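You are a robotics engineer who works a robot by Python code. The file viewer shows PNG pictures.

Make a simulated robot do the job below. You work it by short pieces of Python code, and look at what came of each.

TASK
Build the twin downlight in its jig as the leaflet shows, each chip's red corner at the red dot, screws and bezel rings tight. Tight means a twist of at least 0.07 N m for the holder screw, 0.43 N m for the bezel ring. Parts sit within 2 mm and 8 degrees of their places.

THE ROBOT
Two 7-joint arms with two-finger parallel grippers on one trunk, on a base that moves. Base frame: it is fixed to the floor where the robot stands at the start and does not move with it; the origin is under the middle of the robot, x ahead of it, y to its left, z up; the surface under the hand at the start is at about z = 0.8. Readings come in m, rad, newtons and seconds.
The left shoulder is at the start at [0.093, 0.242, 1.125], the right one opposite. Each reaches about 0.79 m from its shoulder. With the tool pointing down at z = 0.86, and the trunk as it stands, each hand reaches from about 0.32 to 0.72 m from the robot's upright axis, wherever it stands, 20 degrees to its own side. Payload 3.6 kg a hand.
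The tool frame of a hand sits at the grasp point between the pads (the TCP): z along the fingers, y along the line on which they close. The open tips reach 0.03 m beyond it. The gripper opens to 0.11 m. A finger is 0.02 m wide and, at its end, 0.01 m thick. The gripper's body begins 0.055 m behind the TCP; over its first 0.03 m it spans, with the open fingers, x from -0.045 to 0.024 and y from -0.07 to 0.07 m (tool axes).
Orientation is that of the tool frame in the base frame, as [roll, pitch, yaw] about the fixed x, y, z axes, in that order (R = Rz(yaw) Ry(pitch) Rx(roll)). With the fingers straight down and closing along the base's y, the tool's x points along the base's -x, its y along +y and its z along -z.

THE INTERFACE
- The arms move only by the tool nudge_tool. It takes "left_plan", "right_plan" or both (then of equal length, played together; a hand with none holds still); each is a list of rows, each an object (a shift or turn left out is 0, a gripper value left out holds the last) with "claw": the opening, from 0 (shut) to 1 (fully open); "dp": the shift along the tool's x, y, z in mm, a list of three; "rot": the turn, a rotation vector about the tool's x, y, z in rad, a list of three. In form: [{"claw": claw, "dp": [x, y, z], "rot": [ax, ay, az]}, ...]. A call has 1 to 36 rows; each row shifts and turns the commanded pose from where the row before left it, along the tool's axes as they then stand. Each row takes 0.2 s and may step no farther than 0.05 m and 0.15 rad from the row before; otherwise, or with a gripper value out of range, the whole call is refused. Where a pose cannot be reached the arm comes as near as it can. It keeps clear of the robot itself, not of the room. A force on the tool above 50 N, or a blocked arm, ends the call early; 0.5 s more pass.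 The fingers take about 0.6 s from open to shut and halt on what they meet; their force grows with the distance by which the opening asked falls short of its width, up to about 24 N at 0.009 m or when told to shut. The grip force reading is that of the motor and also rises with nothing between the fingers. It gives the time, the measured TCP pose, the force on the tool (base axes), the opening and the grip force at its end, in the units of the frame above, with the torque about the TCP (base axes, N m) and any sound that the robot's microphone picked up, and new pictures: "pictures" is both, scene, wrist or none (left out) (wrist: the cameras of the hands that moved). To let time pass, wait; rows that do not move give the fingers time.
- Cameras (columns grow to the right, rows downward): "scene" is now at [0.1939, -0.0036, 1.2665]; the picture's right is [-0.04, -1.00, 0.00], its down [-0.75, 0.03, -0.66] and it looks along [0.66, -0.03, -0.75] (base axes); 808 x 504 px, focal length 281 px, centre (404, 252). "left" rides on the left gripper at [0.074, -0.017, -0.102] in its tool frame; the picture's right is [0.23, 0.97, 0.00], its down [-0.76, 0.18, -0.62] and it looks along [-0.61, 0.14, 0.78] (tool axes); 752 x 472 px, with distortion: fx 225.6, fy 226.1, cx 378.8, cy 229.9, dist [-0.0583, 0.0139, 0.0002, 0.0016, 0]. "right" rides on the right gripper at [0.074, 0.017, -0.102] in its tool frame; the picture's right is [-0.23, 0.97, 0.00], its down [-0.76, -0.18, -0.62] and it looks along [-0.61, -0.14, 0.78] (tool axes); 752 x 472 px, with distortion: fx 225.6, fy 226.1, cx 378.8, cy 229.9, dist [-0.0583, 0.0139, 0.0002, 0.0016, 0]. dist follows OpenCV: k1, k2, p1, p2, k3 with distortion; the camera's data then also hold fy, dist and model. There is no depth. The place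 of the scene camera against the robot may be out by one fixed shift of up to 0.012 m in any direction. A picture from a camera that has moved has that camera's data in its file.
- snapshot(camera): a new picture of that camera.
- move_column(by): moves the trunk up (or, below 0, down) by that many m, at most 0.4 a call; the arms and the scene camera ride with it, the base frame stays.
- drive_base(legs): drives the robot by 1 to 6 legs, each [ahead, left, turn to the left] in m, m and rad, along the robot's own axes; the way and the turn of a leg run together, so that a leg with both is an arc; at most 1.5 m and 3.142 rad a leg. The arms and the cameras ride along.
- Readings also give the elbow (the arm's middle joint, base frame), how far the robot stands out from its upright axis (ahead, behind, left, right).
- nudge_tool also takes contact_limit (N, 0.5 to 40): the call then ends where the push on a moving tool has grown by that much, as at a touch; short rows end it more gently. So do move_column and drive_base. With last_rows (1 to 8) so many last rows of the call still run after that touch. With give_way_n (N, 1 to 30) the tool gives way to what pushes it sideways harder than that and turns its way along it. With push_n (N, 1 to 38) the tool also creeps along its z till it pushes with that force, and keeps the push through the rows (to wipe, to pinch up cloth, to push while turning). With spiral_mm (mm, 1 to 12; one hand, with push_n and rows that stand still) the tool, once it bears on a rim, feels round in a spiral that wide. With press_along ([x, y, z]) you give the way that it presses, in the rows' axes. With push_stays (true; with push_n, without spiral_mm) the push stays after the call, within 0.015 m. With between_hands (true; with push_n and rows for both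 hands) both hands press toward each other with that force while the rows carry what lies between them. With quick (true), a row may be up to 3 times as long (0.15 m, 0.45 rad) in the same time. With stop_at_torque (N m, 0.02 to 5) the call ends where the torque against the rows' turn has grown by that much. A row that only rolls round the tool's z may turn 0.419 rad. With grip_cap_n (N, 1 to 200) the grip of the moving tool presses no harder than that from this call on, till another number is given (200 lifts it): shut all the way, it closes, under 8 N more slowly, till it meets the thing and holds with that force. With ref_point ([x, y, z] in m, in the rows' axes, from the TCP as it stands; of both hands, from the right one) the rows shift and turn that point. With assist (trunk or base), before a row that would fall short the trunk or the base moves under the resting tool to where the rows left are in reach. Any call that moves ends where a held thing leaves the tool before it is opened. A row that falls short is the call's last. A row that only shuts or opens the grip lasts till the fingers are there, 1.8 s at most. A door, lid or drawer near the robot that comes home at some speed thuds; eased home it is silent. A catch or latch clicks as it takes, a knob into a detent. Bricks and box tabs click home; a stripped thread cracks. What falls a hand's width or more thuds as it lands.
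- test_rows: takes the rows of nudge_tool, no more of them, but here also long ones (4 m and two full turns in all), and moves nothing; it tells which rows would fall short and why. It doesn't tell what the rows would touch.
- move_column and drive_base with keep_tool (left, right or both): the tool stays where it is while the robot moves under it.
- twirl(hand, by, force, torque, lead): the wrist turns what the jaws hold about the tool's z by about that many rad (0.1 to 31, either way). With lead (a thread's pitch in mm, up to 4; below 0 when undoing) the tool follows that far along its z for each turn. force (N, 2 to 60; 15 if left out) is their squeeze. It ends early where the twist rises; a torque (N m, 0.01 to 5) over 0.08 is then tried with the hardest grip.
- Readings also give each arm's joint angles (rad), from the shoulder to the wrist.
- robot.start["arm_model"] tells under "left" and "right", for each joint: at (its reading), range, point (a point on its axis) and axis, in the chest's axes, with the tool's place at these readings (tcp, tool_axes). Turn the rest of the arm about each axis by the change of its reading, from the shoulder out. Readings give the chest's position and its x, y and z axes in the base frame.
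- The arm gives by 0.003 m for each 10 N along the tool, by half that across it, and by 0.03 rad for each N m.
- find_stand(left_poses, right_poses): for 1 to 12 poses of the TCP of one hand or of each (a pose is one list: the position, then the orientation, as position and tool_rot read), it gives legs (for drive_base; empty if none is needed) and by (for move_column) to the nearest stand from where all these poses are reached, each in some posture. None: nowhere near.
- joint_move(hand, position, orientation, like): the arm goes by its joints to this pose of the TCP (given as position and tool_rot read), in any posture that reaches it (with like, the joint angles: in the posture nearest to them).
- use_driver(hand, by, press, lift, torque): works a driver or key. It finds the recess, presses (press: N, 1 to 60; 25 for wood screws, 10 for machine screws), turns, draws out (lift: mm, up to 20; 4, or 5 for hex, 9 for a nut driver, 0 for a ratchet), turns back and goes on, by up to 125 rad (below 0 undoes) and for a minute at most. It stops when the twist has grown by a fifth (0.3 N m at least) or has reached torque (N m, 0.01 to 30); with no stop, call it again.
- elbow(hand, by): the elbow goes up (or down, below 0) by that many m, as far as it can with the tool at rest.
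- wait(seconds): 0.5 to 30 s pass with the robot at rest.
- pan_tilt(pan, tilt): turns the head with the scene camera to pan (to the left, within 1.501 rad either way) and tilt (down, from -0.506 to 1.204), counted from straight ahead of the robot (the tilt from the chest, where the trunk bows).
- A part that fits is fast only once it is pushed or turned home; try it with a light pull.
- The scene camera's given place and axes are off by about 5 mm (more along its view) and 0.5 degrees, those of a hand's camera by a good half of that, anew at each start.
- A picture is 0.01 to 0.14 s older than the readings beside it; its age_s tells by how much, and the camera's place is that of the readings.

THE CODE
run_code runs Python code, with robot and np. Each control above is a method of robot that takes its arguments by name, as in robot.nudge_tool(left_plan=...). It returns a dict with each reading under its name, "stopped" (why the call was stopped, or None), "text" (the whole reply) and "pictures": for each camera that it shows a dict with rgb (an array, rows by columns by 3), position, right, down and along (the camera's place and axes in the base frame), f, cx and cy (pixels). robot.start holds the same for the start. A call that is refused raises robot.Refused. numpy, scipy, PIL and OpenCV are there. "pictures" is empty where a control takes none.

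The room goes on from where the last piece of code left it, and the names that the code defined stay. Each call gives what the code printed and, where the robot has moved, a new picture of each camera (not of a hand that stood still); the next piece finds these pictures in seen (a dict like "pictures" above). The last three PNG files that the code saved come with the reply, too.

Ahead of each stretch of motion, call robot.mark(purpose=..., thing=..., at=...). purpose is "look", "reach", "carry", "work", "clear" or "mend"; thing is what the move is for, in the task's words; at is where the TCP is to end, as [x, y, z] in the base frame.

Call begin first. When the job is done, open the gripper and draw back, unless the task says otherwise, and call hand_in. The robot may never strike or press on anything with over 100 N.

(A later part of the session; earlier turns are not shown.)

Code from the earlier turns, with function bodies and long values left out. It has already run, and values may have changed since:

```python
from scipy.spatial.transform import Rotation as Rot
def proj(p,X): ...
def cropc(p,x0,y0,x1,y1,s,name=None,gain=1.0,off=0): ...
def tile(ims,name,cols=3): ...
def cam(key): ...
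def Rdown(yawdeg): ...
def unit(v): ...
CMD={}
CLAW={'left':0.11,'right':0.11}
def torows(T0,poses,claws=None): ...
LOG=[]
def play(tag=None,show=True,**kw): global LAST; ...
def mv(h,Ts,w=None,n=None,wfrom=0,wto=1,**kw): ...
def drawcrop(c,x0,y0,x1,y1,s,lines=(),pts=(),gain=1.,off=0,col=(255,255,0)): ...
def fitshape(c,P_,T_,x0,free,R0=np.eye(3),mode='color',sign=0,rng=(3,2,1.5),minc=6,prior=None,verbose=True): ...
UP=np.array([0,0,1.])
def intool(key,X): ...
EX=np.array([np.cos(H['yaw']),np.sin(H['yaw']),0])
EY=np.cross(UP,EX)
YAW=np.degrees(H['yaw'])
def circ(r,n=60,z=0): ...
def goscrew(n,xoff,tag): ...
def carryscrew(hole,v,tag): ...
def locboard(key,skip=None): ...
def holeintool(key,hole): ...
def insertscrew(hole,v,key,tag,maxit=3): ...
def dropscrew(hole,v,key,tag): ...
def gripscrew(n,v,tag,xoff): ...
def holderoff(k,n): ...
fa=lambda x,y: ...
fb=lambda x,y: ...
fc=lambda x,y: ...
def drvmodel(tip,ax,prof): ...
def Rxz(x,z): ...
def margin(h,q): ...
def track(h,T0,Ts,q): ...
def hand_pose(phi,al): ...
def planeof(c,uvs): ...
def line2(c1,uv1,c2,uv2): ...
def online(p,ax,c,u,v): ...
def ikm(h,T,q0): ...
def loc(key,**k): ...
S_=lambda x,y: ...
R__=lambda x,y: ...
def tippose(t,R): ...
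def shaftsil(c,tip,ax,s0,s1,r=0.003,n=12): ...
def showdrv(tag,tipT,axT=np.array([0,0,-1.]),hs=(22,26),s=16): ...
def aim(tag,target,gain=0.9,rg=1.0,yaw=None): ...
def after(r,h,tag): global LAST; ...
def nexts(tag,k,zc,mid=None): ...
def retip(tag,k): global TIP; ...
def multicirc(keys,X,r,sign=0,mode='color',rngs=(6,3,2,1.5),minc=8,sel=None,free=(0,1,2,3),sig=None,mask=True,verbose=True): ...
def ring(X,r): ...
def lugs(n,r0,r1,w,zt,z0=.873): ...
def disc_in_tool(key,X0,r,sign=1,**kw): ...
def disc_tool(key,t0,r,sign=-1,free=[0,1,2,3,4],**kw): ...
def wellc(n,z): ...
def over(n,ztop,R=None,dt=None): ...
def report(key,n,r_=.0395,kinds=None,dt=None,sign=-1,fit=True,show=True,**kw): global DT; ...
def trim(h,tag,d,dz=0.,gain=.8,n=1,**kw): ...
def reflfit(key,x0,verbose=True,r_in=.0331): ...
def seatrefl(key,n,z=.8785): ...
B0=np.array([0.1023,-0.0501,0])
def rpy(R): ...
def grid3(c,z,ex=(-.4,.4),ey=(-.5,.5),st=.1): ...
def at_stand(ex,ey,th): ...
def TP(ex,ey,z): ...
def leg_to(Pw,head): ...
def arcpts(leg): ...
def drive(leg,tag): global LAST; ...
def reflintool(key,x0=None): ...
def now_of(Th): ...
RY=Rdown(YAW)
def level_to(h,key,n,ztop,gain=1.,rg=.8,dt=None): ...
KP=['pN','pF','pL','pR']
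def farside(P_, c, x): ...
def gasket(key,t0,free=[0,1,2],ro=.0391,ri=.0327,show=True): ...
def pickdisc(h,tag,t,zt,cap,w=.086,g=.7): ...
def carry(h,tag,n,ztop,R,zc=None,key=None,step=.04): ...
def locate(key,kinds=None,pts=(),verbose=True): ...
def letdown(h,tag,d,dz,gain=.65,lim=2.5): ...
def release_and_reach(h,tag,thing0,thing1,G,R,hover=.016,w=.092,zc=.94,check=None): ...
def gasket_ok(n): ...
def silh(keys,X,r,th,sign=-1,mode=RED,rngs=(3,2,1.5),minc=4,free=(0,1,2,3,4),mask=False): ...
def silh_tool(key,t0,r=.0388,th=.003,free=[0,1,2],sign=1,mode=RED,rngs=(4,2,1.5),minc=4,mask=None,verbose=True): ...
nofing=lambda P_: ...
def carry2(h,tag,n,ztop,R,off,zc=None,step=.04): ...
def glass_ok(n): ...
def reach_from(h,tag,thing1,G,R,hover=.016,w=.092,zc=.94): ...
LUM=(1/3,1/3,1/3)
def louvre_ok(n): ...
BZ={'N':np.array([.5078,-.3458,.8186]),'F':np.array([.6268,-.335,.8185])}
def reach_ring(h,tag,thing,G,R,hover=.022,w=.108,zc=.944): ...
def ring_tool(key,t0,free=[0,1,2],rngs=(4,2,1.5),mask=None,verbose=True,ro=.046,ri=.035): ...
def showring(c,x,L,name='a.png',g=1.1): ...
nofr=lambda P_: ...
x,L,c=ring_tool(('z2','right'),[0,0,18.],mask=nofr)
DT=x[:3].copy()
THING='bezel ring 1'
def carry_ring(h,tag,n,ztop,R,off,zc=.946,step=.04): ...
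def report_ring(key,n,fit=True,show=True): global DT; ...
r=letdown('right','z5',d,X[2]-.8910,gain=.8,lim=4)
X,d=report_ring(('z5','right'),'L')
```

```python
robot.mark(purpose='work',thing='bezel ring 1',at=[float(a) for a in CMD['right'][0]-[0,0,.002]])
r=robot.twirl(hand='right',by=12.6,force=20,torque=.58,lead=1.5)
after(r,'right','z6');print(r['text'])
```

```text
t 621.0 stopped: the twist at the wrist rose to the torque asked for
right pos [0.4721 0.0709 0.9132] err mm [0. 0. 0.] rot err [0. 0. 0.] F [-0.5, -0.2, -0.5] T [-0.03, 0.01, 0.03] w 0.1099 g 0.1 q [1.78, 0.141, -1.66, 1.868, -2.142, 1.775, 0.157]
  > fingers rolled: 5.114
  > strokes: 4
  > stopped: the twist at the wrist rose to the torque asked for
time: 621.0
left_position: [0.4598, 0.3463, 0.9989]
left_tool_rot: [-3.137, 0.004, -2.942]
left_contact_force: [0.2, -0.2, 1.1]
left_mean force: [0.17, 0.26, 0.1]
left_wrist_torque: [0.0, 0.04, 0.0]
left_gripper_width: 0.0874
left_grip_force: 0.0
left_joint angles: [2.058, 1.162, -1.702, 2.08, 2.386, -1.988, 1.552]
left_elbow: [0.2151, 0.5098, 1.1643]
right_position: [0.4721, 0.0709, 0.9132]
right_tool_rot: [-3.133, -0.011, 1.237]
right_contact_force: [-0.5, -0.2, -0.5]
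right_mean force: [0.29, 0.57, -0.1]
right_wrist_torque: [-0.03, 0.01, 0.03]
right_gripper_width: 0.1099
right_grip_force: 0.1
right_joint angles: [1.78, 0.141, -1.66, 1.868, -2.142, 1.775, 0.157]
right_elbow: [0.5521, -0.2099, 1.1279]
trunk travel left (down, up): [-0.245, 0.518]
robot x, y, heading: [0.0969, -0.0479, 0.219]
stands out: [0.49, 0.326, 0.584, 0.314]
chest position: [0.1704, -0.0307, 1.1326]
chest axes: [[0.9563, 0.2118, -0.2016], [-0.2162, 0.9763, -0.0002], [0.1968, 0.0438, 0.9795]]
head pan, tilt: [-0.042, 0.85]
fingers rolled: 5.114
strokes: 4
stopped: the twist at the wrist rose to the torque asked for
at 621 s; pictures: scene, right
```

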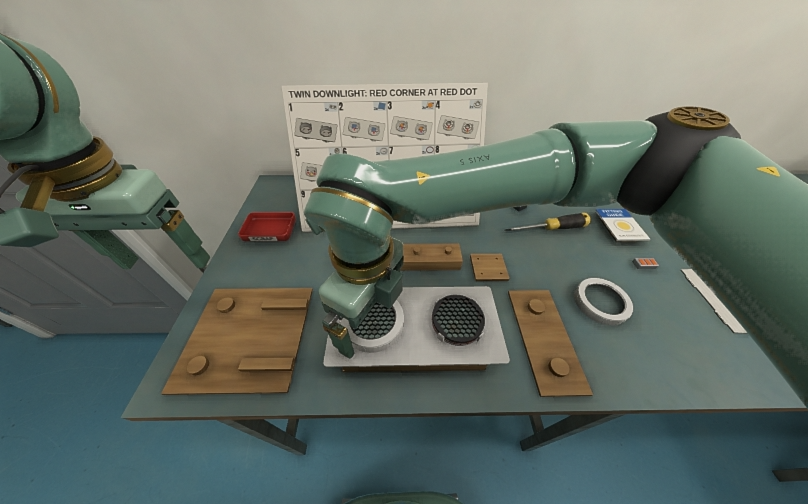

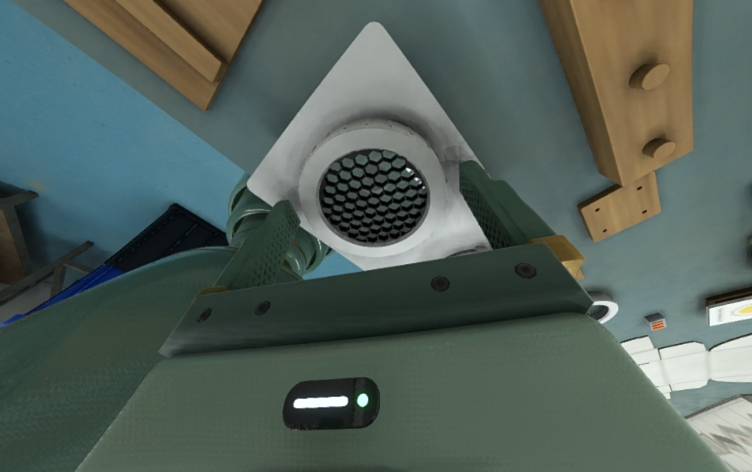

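```python
def ring_seated(key,n,ztop=.8915):
    p,R=locate(key,kinds=KP);x,L,c=ring_tool(key,intool(key,wellc(n,ztop)),rngs=(3,2,1.5),mask=nofr)
    X0=p+R@x[:3]
    x,L,c=ring_tool(key,x[:3]*1e3,free=[0,1,2,3,4],rngs=(2,1.5),mask=nofr)
    X=p+R@x[:3];nz=-R@Rot.from_rotvec(x[3:6]).as_matrix()[:,2]
    print('ring: off',np.round((X0-wellc(n,0))@np.c_[EX,EY,UP]*1e3,2),np.round((X-wellc(n,0))@np.c_[EX,EY,UP]*1e3,2),'tilt',np.round(np.degrees([nz@EX,nz@EY]),2),'TCP z',round(p[2]*1e3,2))
    showring(c,x,L,g=1.2);return X
X=ring_seated(('z6','right'),'L')
ims=[]
for k in ('z0','z5','z6'):
    c=cam((k,'left'));ims.append(cropc(c,0,0,180,130,3.6,gain=1.2))
tile(ims,'b.png',3)
```

```text
locate ('z6', 'right') [ 0.07 -0.22 -0.22 -0.07 -0.13 -4.45] {'pN': 4, 'pF': 9, 'pL': 12} med px 0.03
ring in tool mm [-1.92  0.26 20.24] tilt [0. 0.] n 64 med px 0.33
ring in tool mm [-1.48  0.67 18.95] tilt [0.24 1.09] n 65 med px 0.27
ring: off [  0.23  -0.27 892.31] [  0.81  -0.11 893.6 ] tilt [-0.25 -1.77] TCP z 912.57
at 621 s; pictures: a.png, b.png
```

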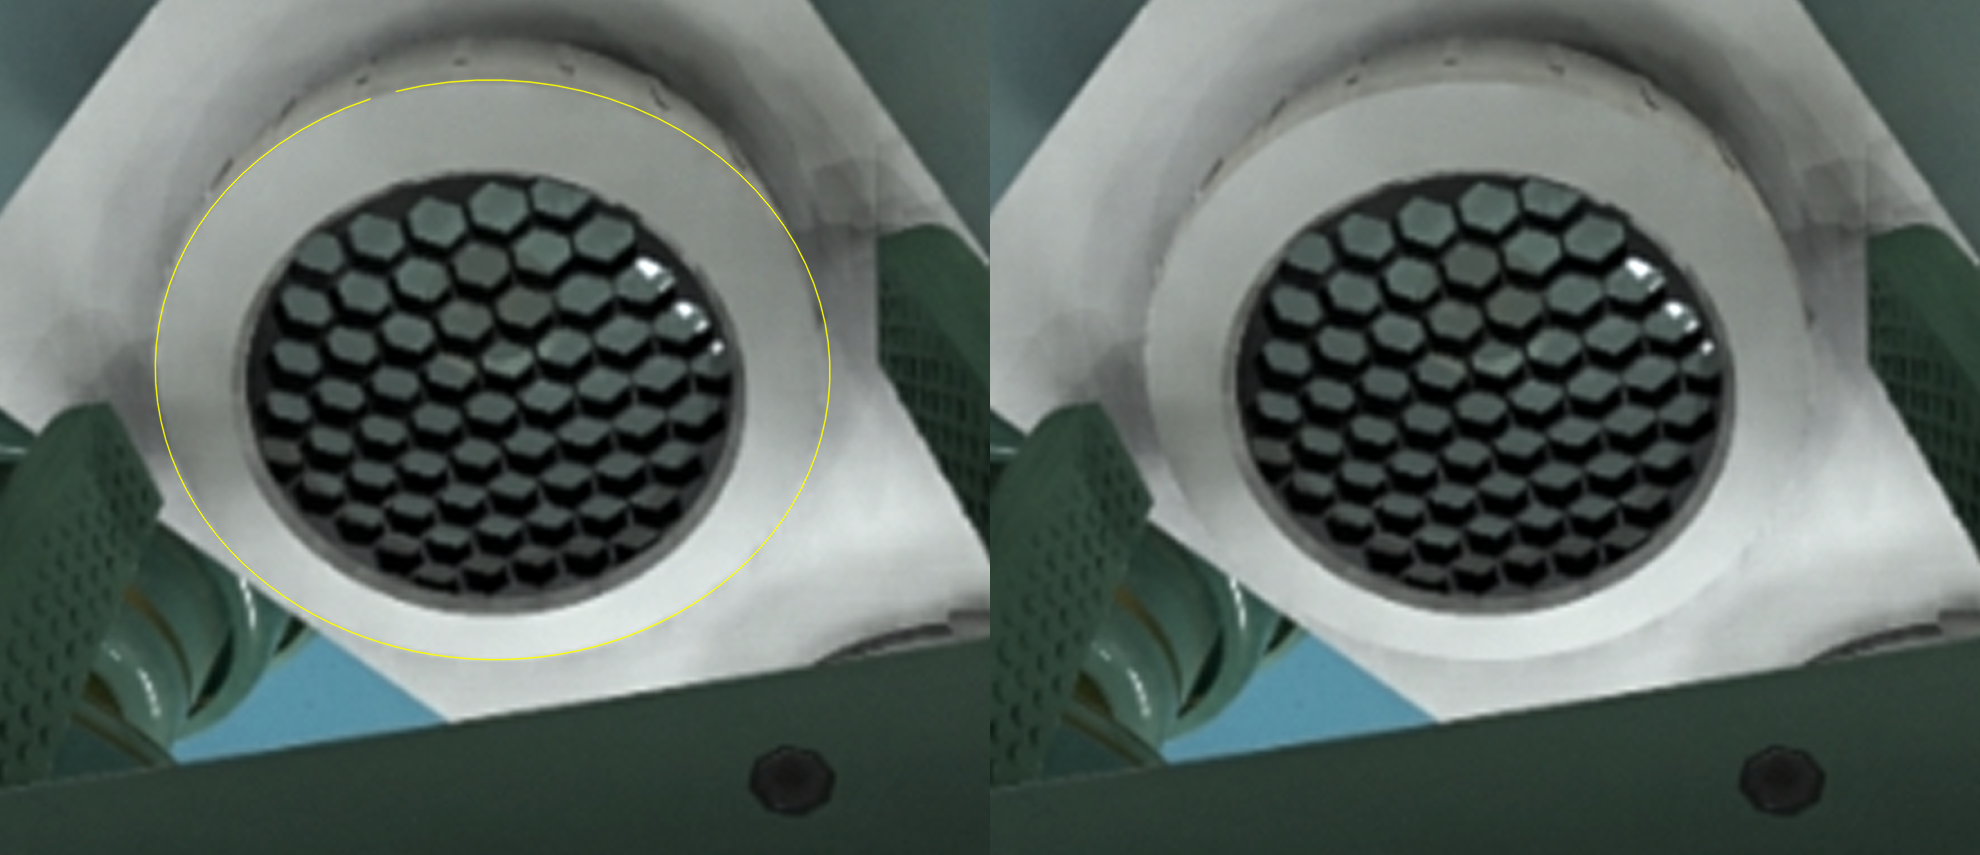

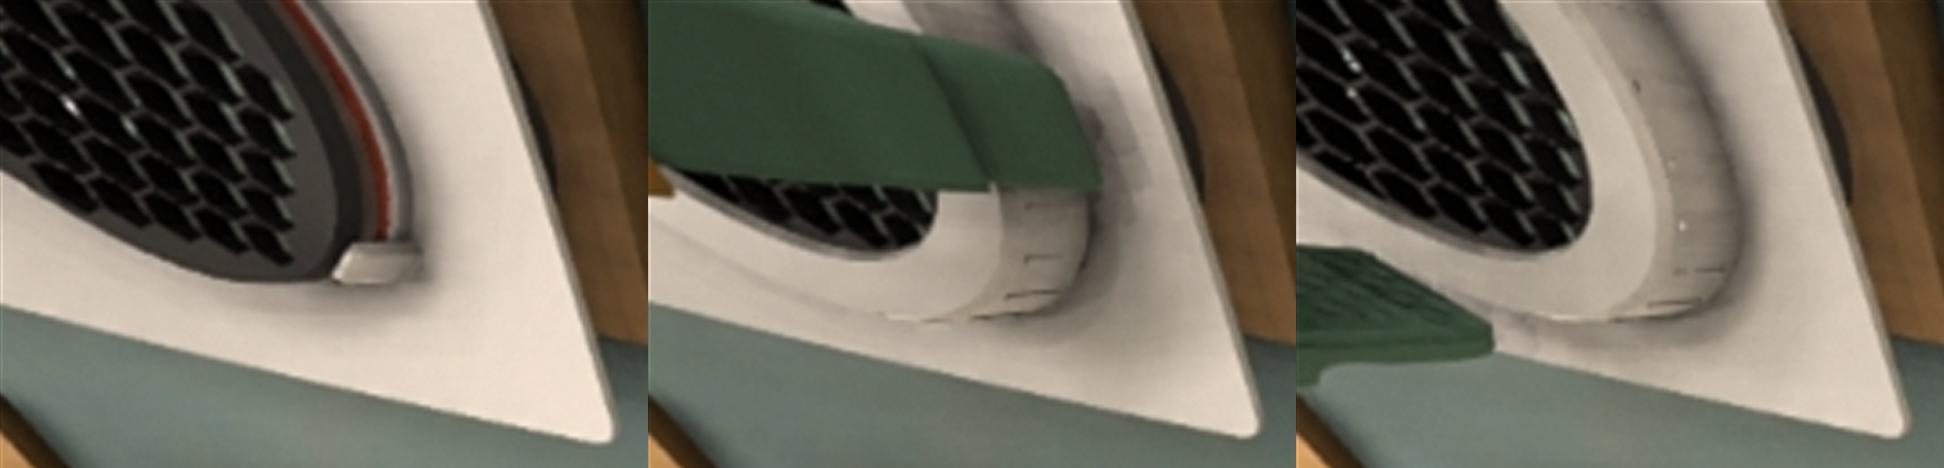

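```python
def ring_in(key,n,ztop,free=[0,1,2],ri=.035,th=.003,show=None):
    """the ring's opening: top edge on the near side, lower edge of the flange on the far side"""
    p,R=locate(key,kinds=KP,verbose=False);c=cam(key);X=wellc(n,ztop)
    P_,T_=circ(ri,96);far=farside(P_/ri,c,np.r_[X,ri])
    x=np.r_[X,0,0,0,0.]
    sel=np.ones(96,bool)
    x,W_,e=fitshape(c,P_,T_,list(X),free,mode=LUM,sign=-1,rng=(1.5,1.2,1.0),minc=10,verbose=False)
    print(key,'opening',np.round((x[:3]-wellc(n,0))@np.c_[EX,EY,UP]*1e3,2),'tilt',np.round(np.degrees(x[3:5]),2),'n',len(e))
    return x,W_,c
for k,z in ((('z5','right'),.8934),(('z6','right'),.8922)):
    ring_in(k,'L',z,free=[2]);x,W_,c=ring_in(k,'L',z);ring_in(k,'L',z,free=[2,3,4])
u,v=np.round(proj(c,x[:3])[0]).astype(int)
ims=[drawcrop(c,u-65,v-60,u+65,v+60,7.5,lines=[W_],gain=1.5),cropc(c,u-65,v-60,u+65,v+60,7.5,gain=2.2)]
tile(ims,'a.png',2)
# left camera, which stood still: opening's near edge before and after
loc(('z6','left'),kinds=KP);loc(('z5','left'),kinds=KP)
for k in ('z5','z6'):
    c=cam((k,'left'));P_,T_=circ(.035,144);m=(P_@EY>.012)&(P_@EX>.012)
    x,W_,e=fitshape(c,P_[m],T_[m],list(wellc('L',.893)),[2],mode=LUM,sign=-1,rng=(3,2,1.5),minc=20)
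```

```text
('z5', 'right') opening [  0.     0.   894.78] tilt [0. 0.] n 56
('z5', 'right') opening [ -1.35   0.45 896.23] tilt [0. 0.] n 76
('z5', 'right') opening [  0.     0.   893.36] tilt [-0.19 -2.48] n 50
('z6', 'right') opening [  0.     0.   893.24] tilt [0. 0.] n 59
('z6', 'right') opening [  1.02   1.02 894.7 ] tilt [0. 0.] n 83
('z6', 'right') opening [  0.     0.   894.12] tilt [ 1.52 -0.88] n 62
locate ('z6', 'left') [ 0.45  0.71 -0.12  0.98 -0.78 -0.93] {'pF': 9, 'pL': 8} med px 0.06
locate ('z5', 'left') [ 0.91 -0.19  1.62 -0.22 -0.58 -5.19] {'pF': 13, 'pL': 7} med px 0.08
numpy/_core/fromnumeric.py:3860: RuntimeWarning: Mean of empty slice.
  return _methods._mean(a, axis=axis, dtype=dtype,
numpy/_core/_methods.py:144: RuntimeWarning: invalid value encountered in scalar divide
  ret = ret.dtype.type(ret / rcount)
fit mm [471.86  69.41 893.  ] deg [0. 0. 0.] scale 0.0 n 0 / 20 med px nan
fit mm [471.86  69.41 891.27] deg [0. 0. 0.] scale 0.0 n 20 / 20 med px 0.29
at 621 s; pictures: a.png
```

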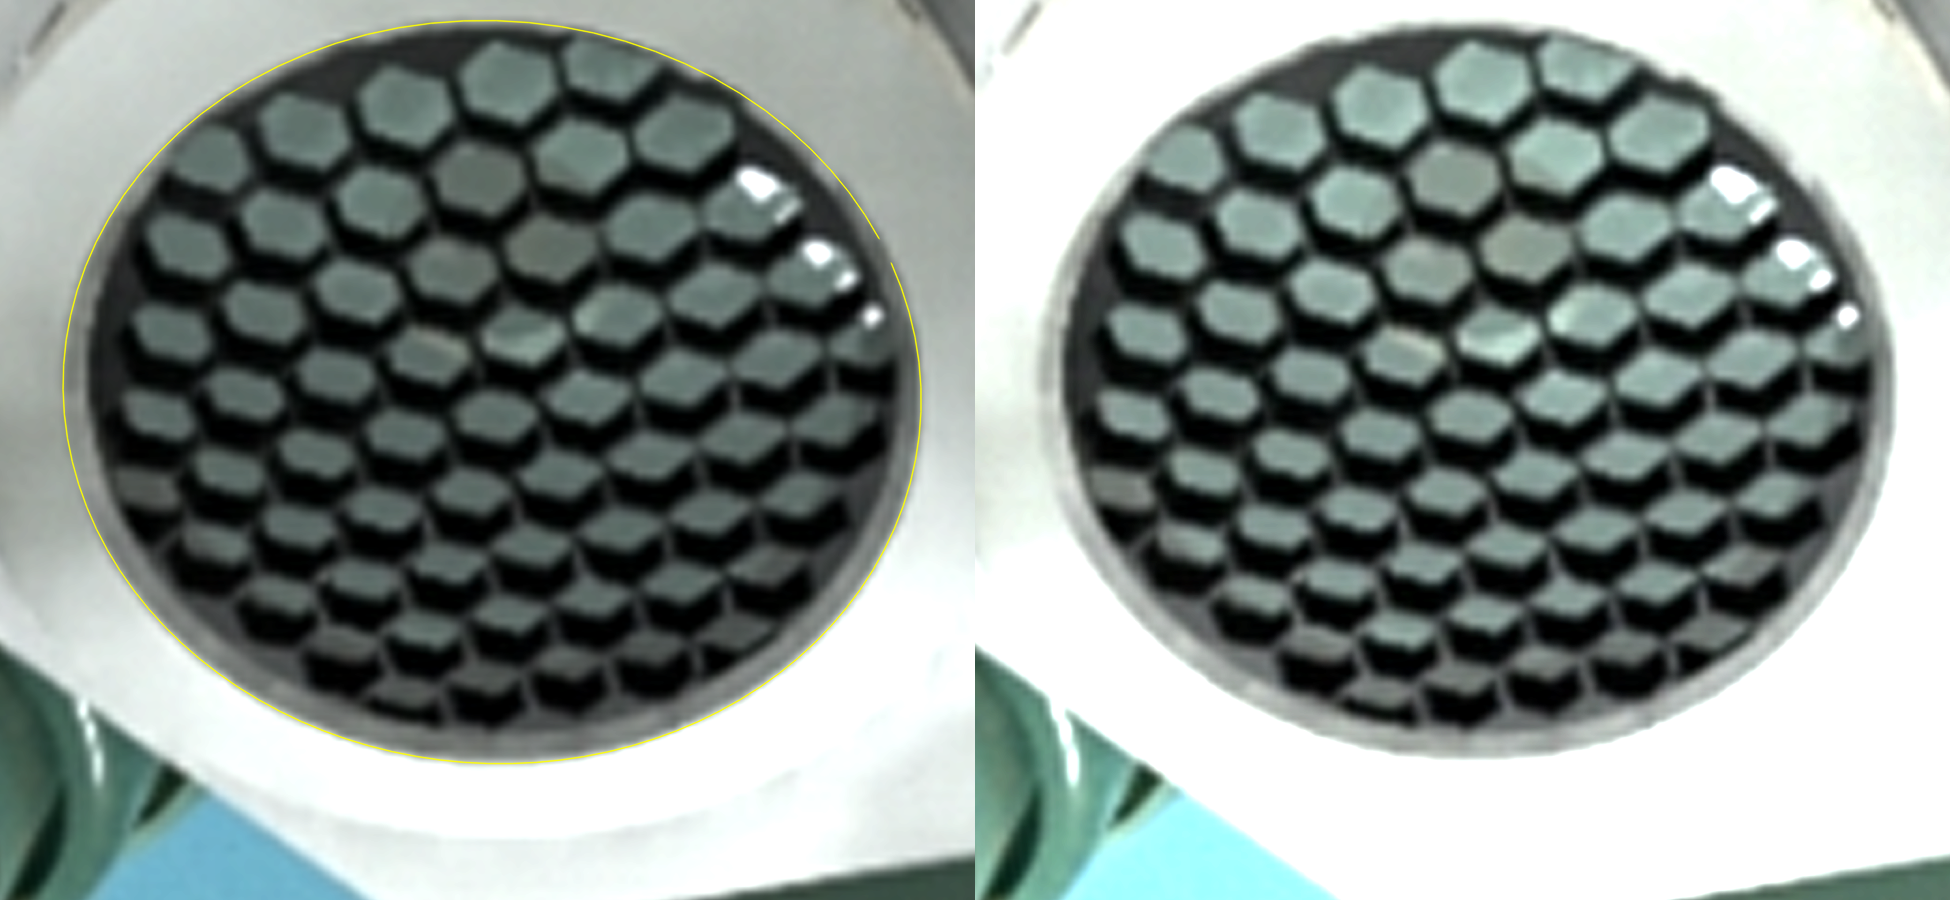

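```python
CLAW['right']=.11
RB2=Rdown(YAW-55);G=BZ['F']+[0,0,.018];p0,R0=CMD['right'];zc=.944
u=unit((G-p0)*[1,1,0]);Hh=G+[0,0,.022]
Rm=lambda f:Rot.from_rotvec(Rot.from_matrix(RB2@R0.T).as_rotvec()*f).as_matrix()@R0
Ts=[(p0+[0,0,.02],R0),(np.r_[(p0+u*.025)[:2],zc],Rm(.06)),(np.r_[(Hh-u*.11)[:2],zc-.008],Rm(.8)),(Hh+[0,0,.028]-u*.012,RB2),(Hh,RB2)]
poses,_=mv('right',Ts,step=.042);print(np.round([(p-B0)@np.c_[EX,EY,UP] for p,R_ in poses],3).tolist())
t=robot.test_rows(right_plan=torows(CMD['right'],poses,None))['text'];print(t)
if t.startswith('every row'):
    robot.mark(purpose='reach',thing='bezel ring 2',at=[float(a) for a in G])
    r=play('z7',right=(poses,None))
    key=('z7','right');t0=intool(key,BZ['F']);print(t0)
    x,L,c=ring_tool(key,t0,rngs=(6,4,2,1.5));ring_tool(key,x[:3]*1e3,free=[0,1,2,3,4]);showring(c,x,L)
```

```text
[[0.387, 0.045, 0.937], [0.393, 0.004, 0.944], [0.4, -0.034, 0.944], [0.407, -0.074, 0.943], [0.414, -0.115, 0.942], [0.421, -0.156, 0.941], [0.428, -0.196, 0.94], [0.434, -0.235, 0.938], [0.441, -0.273, 0.936], [0.447, -0.312, 0.926], [0.454, -0.35, 0.905], [0.458, -0.374, 0.878], [0.459, -0.381, 0.858]]
every row is in reach
t 624.1 stopped: None
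right pos [ 0.6263 -0.3368  0.8569] err mm [-0.5 -1.8 -1.6] rot err [-0.0005  0.0018 -0.0032] F [-0.3, 0.3, 0.5] T [-0.02, 0.0, 0.03] w 0.1099 g 0.0 q [1.941, 1.265, -2.033, 1.883, -2.056, 1.508, -1.983]
  > right joints allow a turn about the tool's z of: [5.061, -1.047]
[ 2.6346  0.2918 38.8506]
ring in tool mm [ 1.79  0.35 39.01] tilt [0. 0.] n 113 med px 0.09
ring in tool mm [ 1.87  0.39 38.72] tilt [-0.01  0.4 ] n 113 med px 0.1
at 624 s; pictures: scene, right, a.png
```

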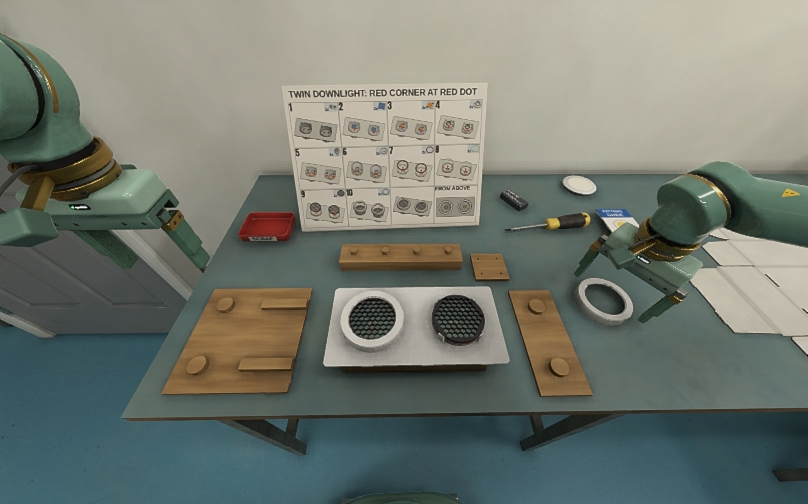

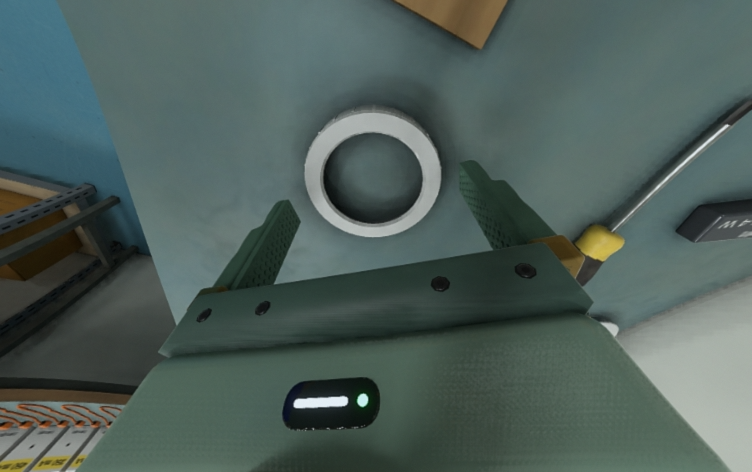

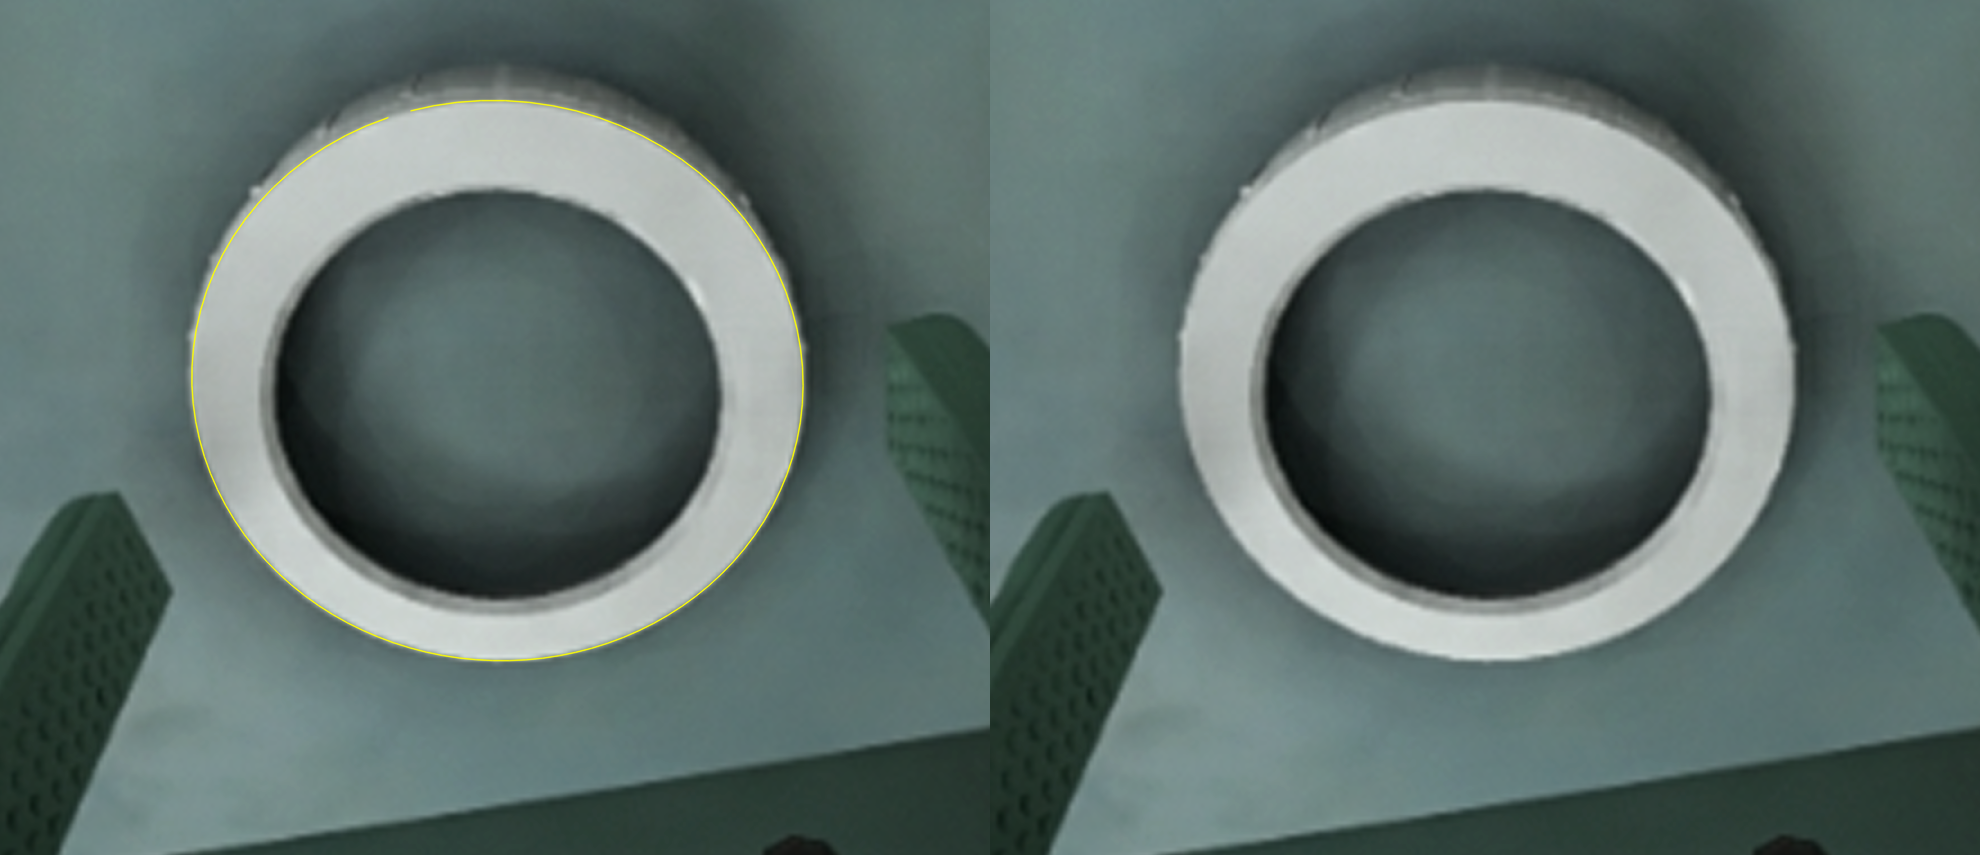

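```python
r=pickdisc('right','z8',np.array([1.8,.35,39.0]),18.0,200,w=.103,g=.9)
x,L,c=ring_tool(('z8','right'),[0,0,18.],mask=nofr);x2,_,_=ring_tool(('z8','right'),x[:3]*1e3,free=[0,1,2,3,4],mask=nofr);showring(c,x,L,'b.png')
if 16.5<x[2]*1e3<20.5 and np.hypot(*x2[3:5])<.015 and np.hypot(*x[:2])<.0015:
    DT=x[:3].copy();THING='bezel ring 2'
    r=carry_ring('right','z9','R',.9095,RY,(.5,0,0))
    X,d=report_ring(('z9','right'),'R')
```

```text
t 626.0 stopped: None
right pos [ 0.6242 -0.3332  0.8365] err mm [-1.6  0.5 -1. ] rot err [-0.0033  0.0018 -0.0032] F [0.8, -0.8, 0.9] T [-0.03, 0.01, 0.08] w 0.0925 g 24.2 q [1.885, 1.246, -2.035, 1.874, -2.063, 1.447, -1.939]
  > right joints allow a turn about the tool's z of: [5.061, -1.047]
ring in tool mm [-2.16  0.04 19.17] tilt [0. 0.] n 106 med px 0.11
ring in tool mm [-2.06  0.04 18.93] tilt [-0.1  0.3] n 107 med px 0.09
at 626 s; pictures: scene, right, b.png
```

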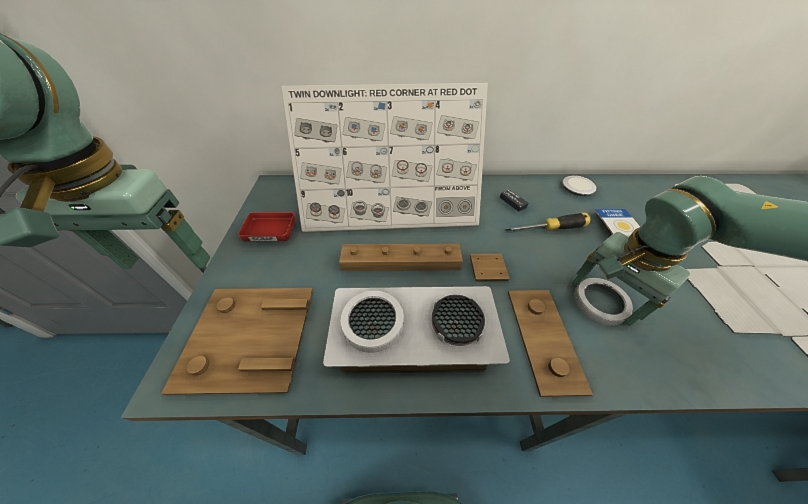

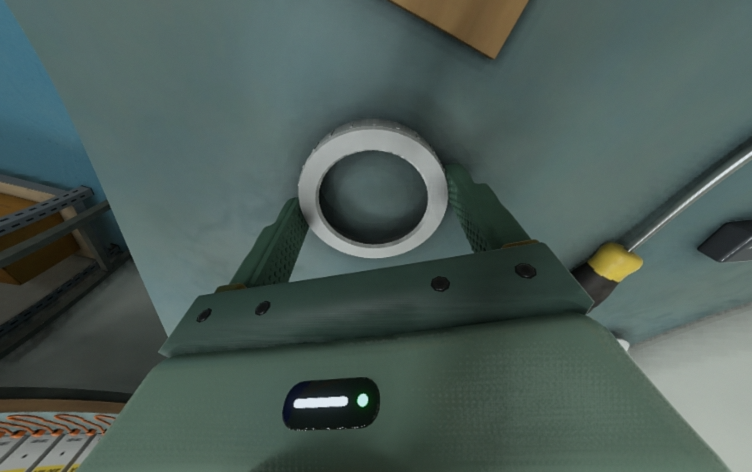

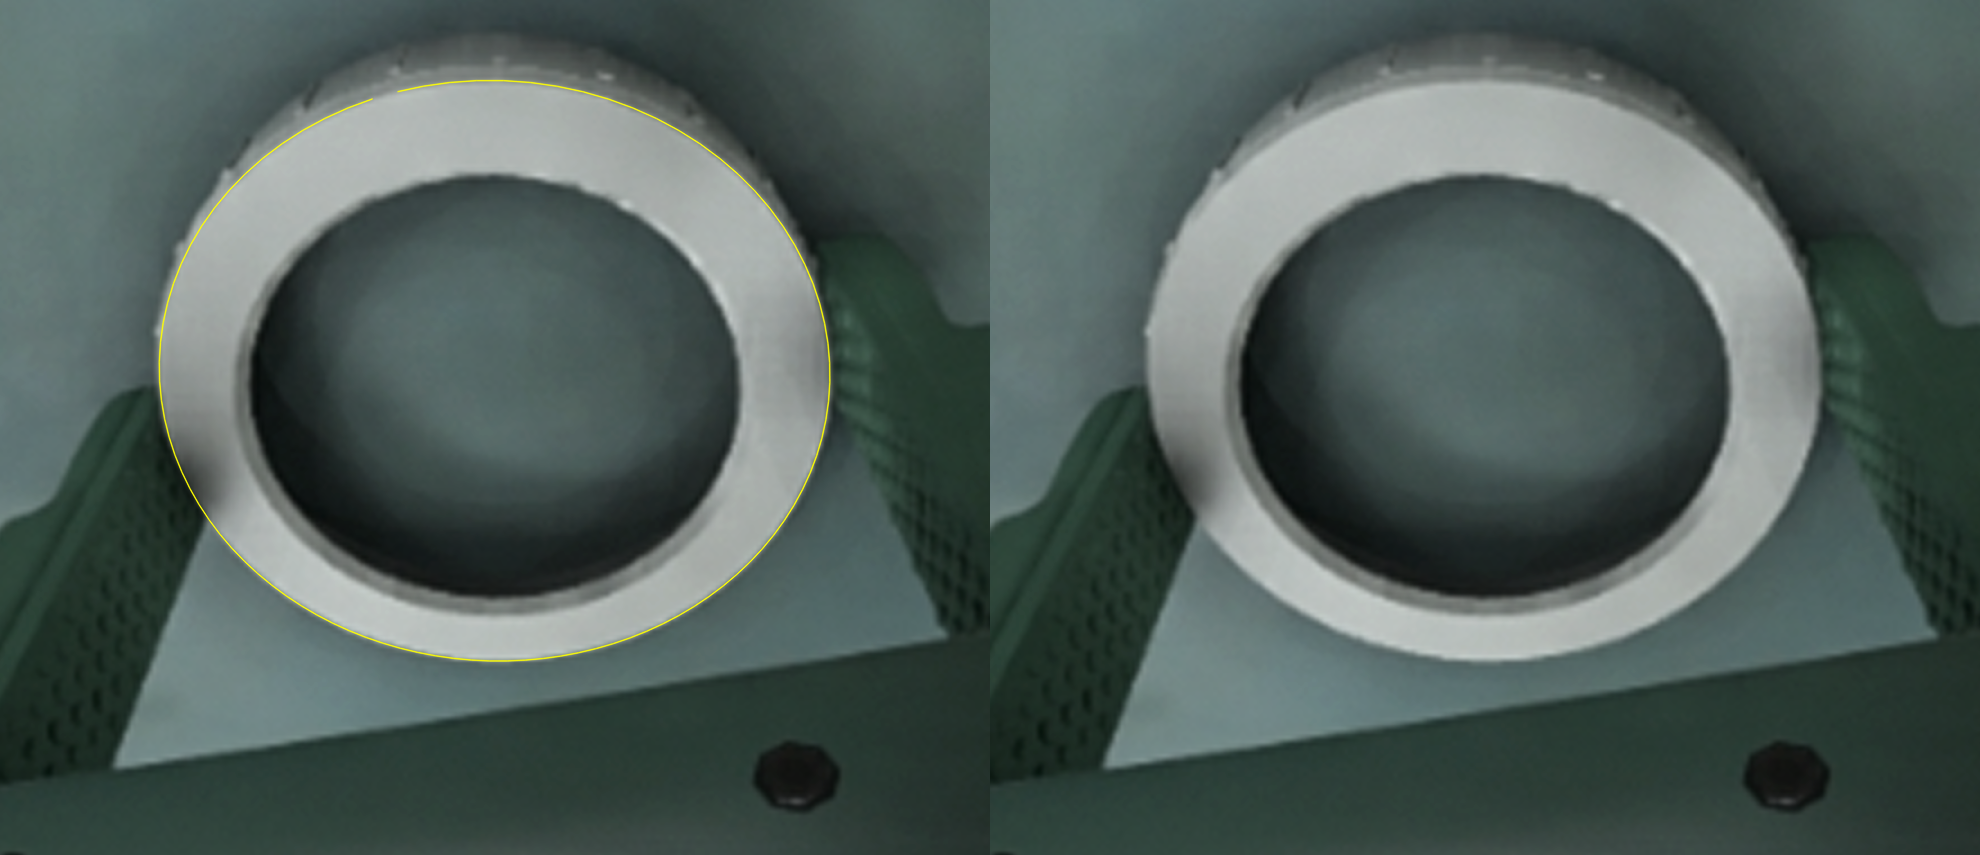

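```python
DT=(x[:3]+x2[:3])/2;THING='bezel ring 2'
r=carry_ring('right','z9','R',.9095,RY,(.5,0,0))
X,d=report_ring(('z9','right'),'R')
```

```text
[[0.458, -0.38, 0.863], [0.452, -0.356, 0.894], [0.444, -0.324, 0.917], [0.435, -0.288, 0.938], [0.426, -0.251, 0.946], [0.416, -0.213, 0.946], [0.406, -0.174, 0.946], [0.396, -0.135, 0.945], [0.387, -0.097, 0.941], [0.383, -0.083, 0.929]]
t 628.5 stopped: None
right pos [ 0.4945 -0.0577  0.9268] err mm [ 0.2 -0.5 -1.7] rot err [ 0.0031 -0.0024  0.0011] F [-0.6, 1.1, -0.7] T [0.0, 0.04, 0.01] w 0.0925 g 23.9 q [2.0, 0.541, -1.836, 2.201, -1.977, 1.597, -1.967]
  > right joints allow a turn about the tool's z of: [5.585, -1.047]
locate ('z9', 'right') [ 0.17  1.31 -0.2   0.45 -0.83 -3.93] {'pN': 21, 'pF': 11, 'pL': 9, 'pR': 9} med px 0.07
ring in tool mm [-2.08 -0.01 18.92] tilt [-0.12  0.3 ] n 71 med px 0.09
   by fit: top 907.8 off [1.19 0.67]
ring top z 907.66 off EX,EY 1.22 0.73 normal EX,EY deg [ 0.09 -0.24] tool tilt [-0.22 -0.12]
at 628 s; pictures: scene, right, a.png
```

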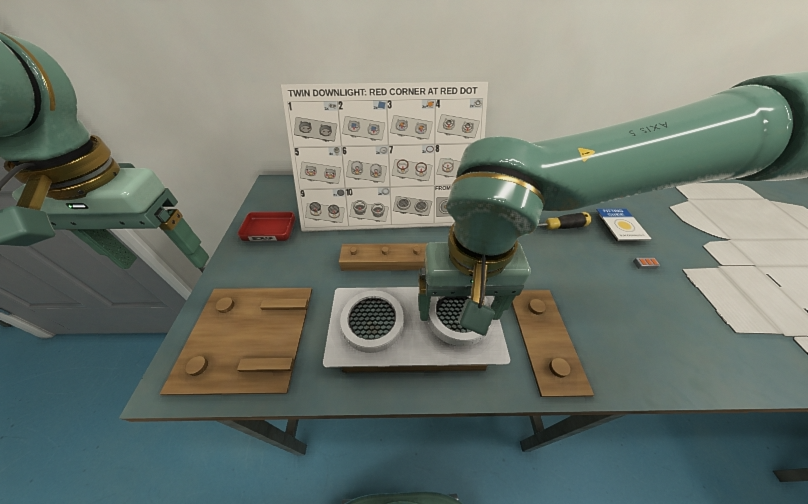

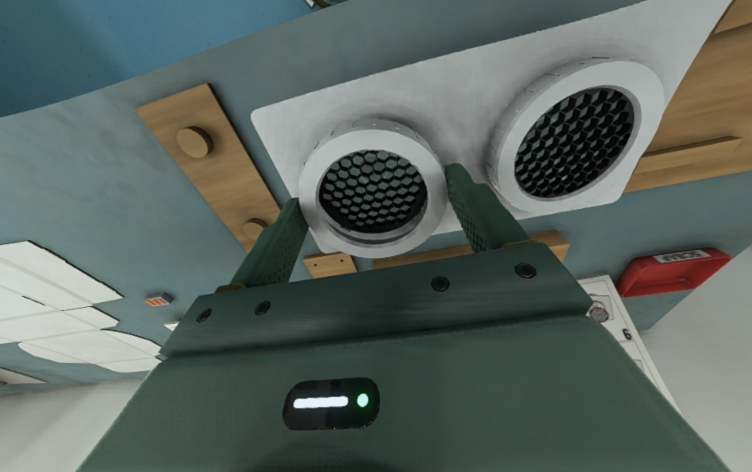

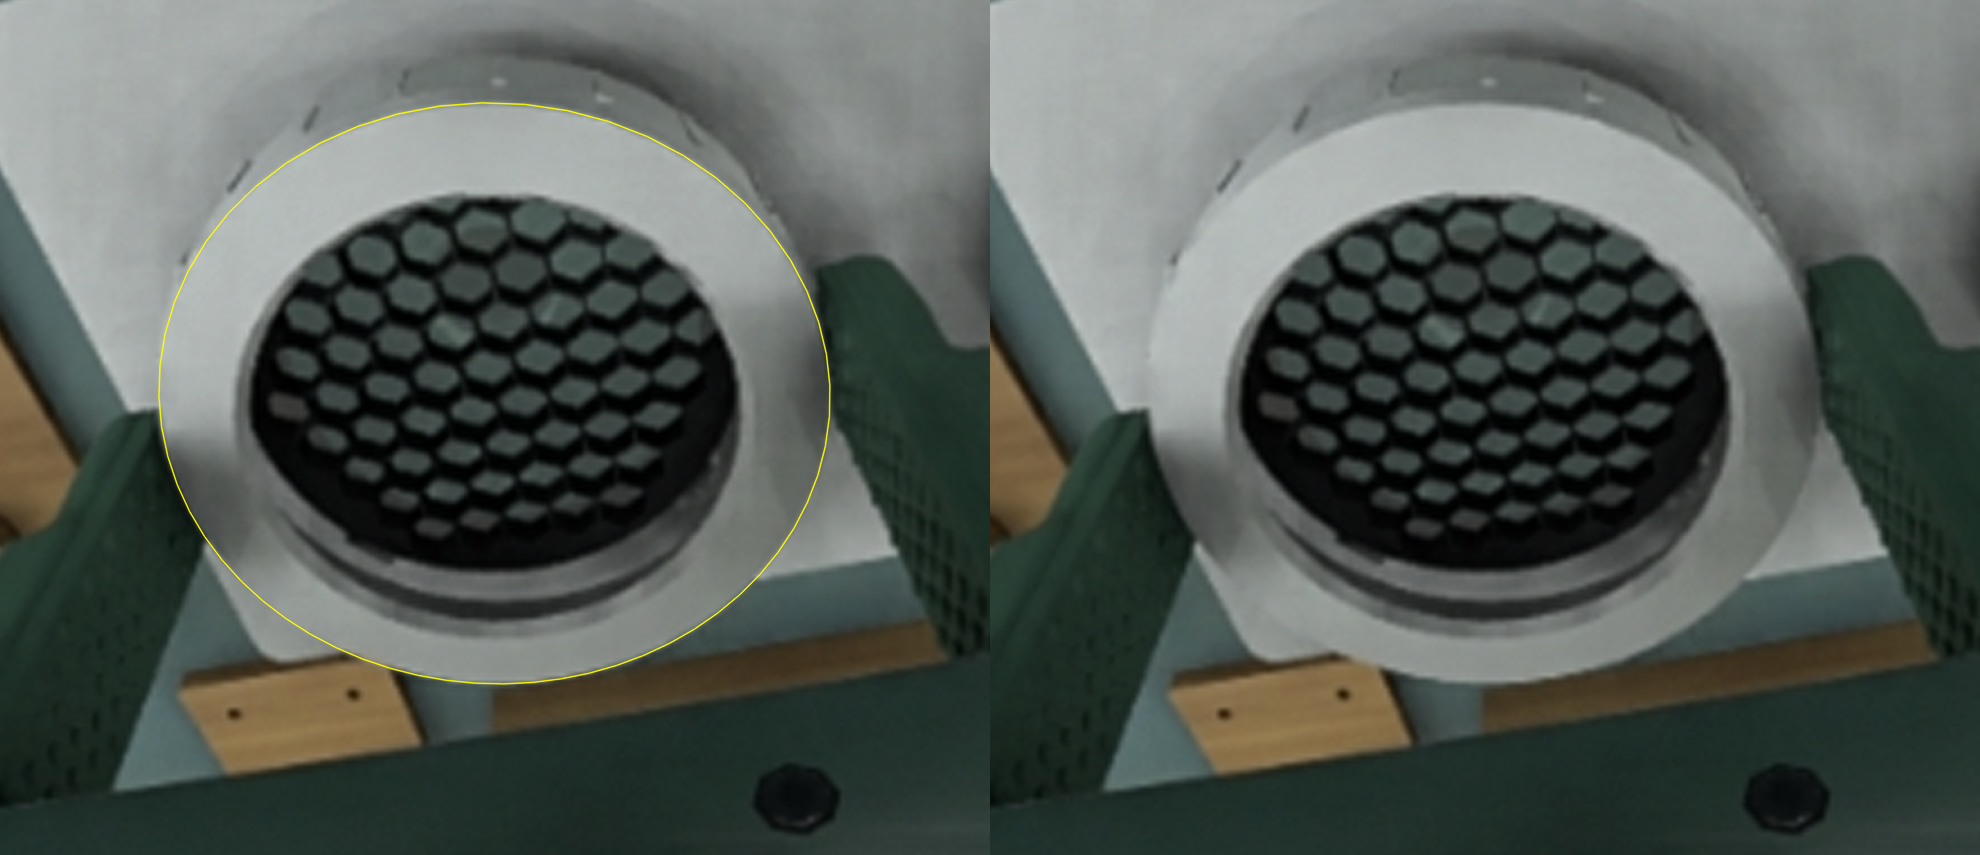

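```python
r=letdown('right','z10',d,X[2]-.8912,gain=.8,lim=4)
X,d=report_ring(('z10','right'),'R')
```

```text
t 630.1 stopped: None
right pos [ 0.4939 -0.0582  0.9128] err mm [ 0.5 -0.3  0.7] rot err [-0.001  -0.0033 -0.0019] F [1.0, -0.9, 2.5] T [-0.15, -0.04, -0.01] w 0.0925 g 23.8 q [1.972, 0.534, -1.861, 2.203, -2.012, 1.578, -1.944]
  > right joints allow a turn about the tool's z of: [5.585, -1.047]
locate ('z10', 'right') [-0.02  0.54  1.17 -0.05 -1.53 -3.36] {'pN': 21, 'pF': 16, 'pL': 6, 'pR': 8} med px 0.08
ring in tool mm [-2.02  0.   18.91] tilt [-0.09 -0.41] n 70 med px 0.12
   by fit: top 895.07 off [-0.07  0.13]
ring top z 894.93 off EX,EY 0.02 0.18 normal EX,EY deg [-0.68  0.03] tool tilt [-0.27  0.11]
at 630 s; pictures: scene, right, a.png
```

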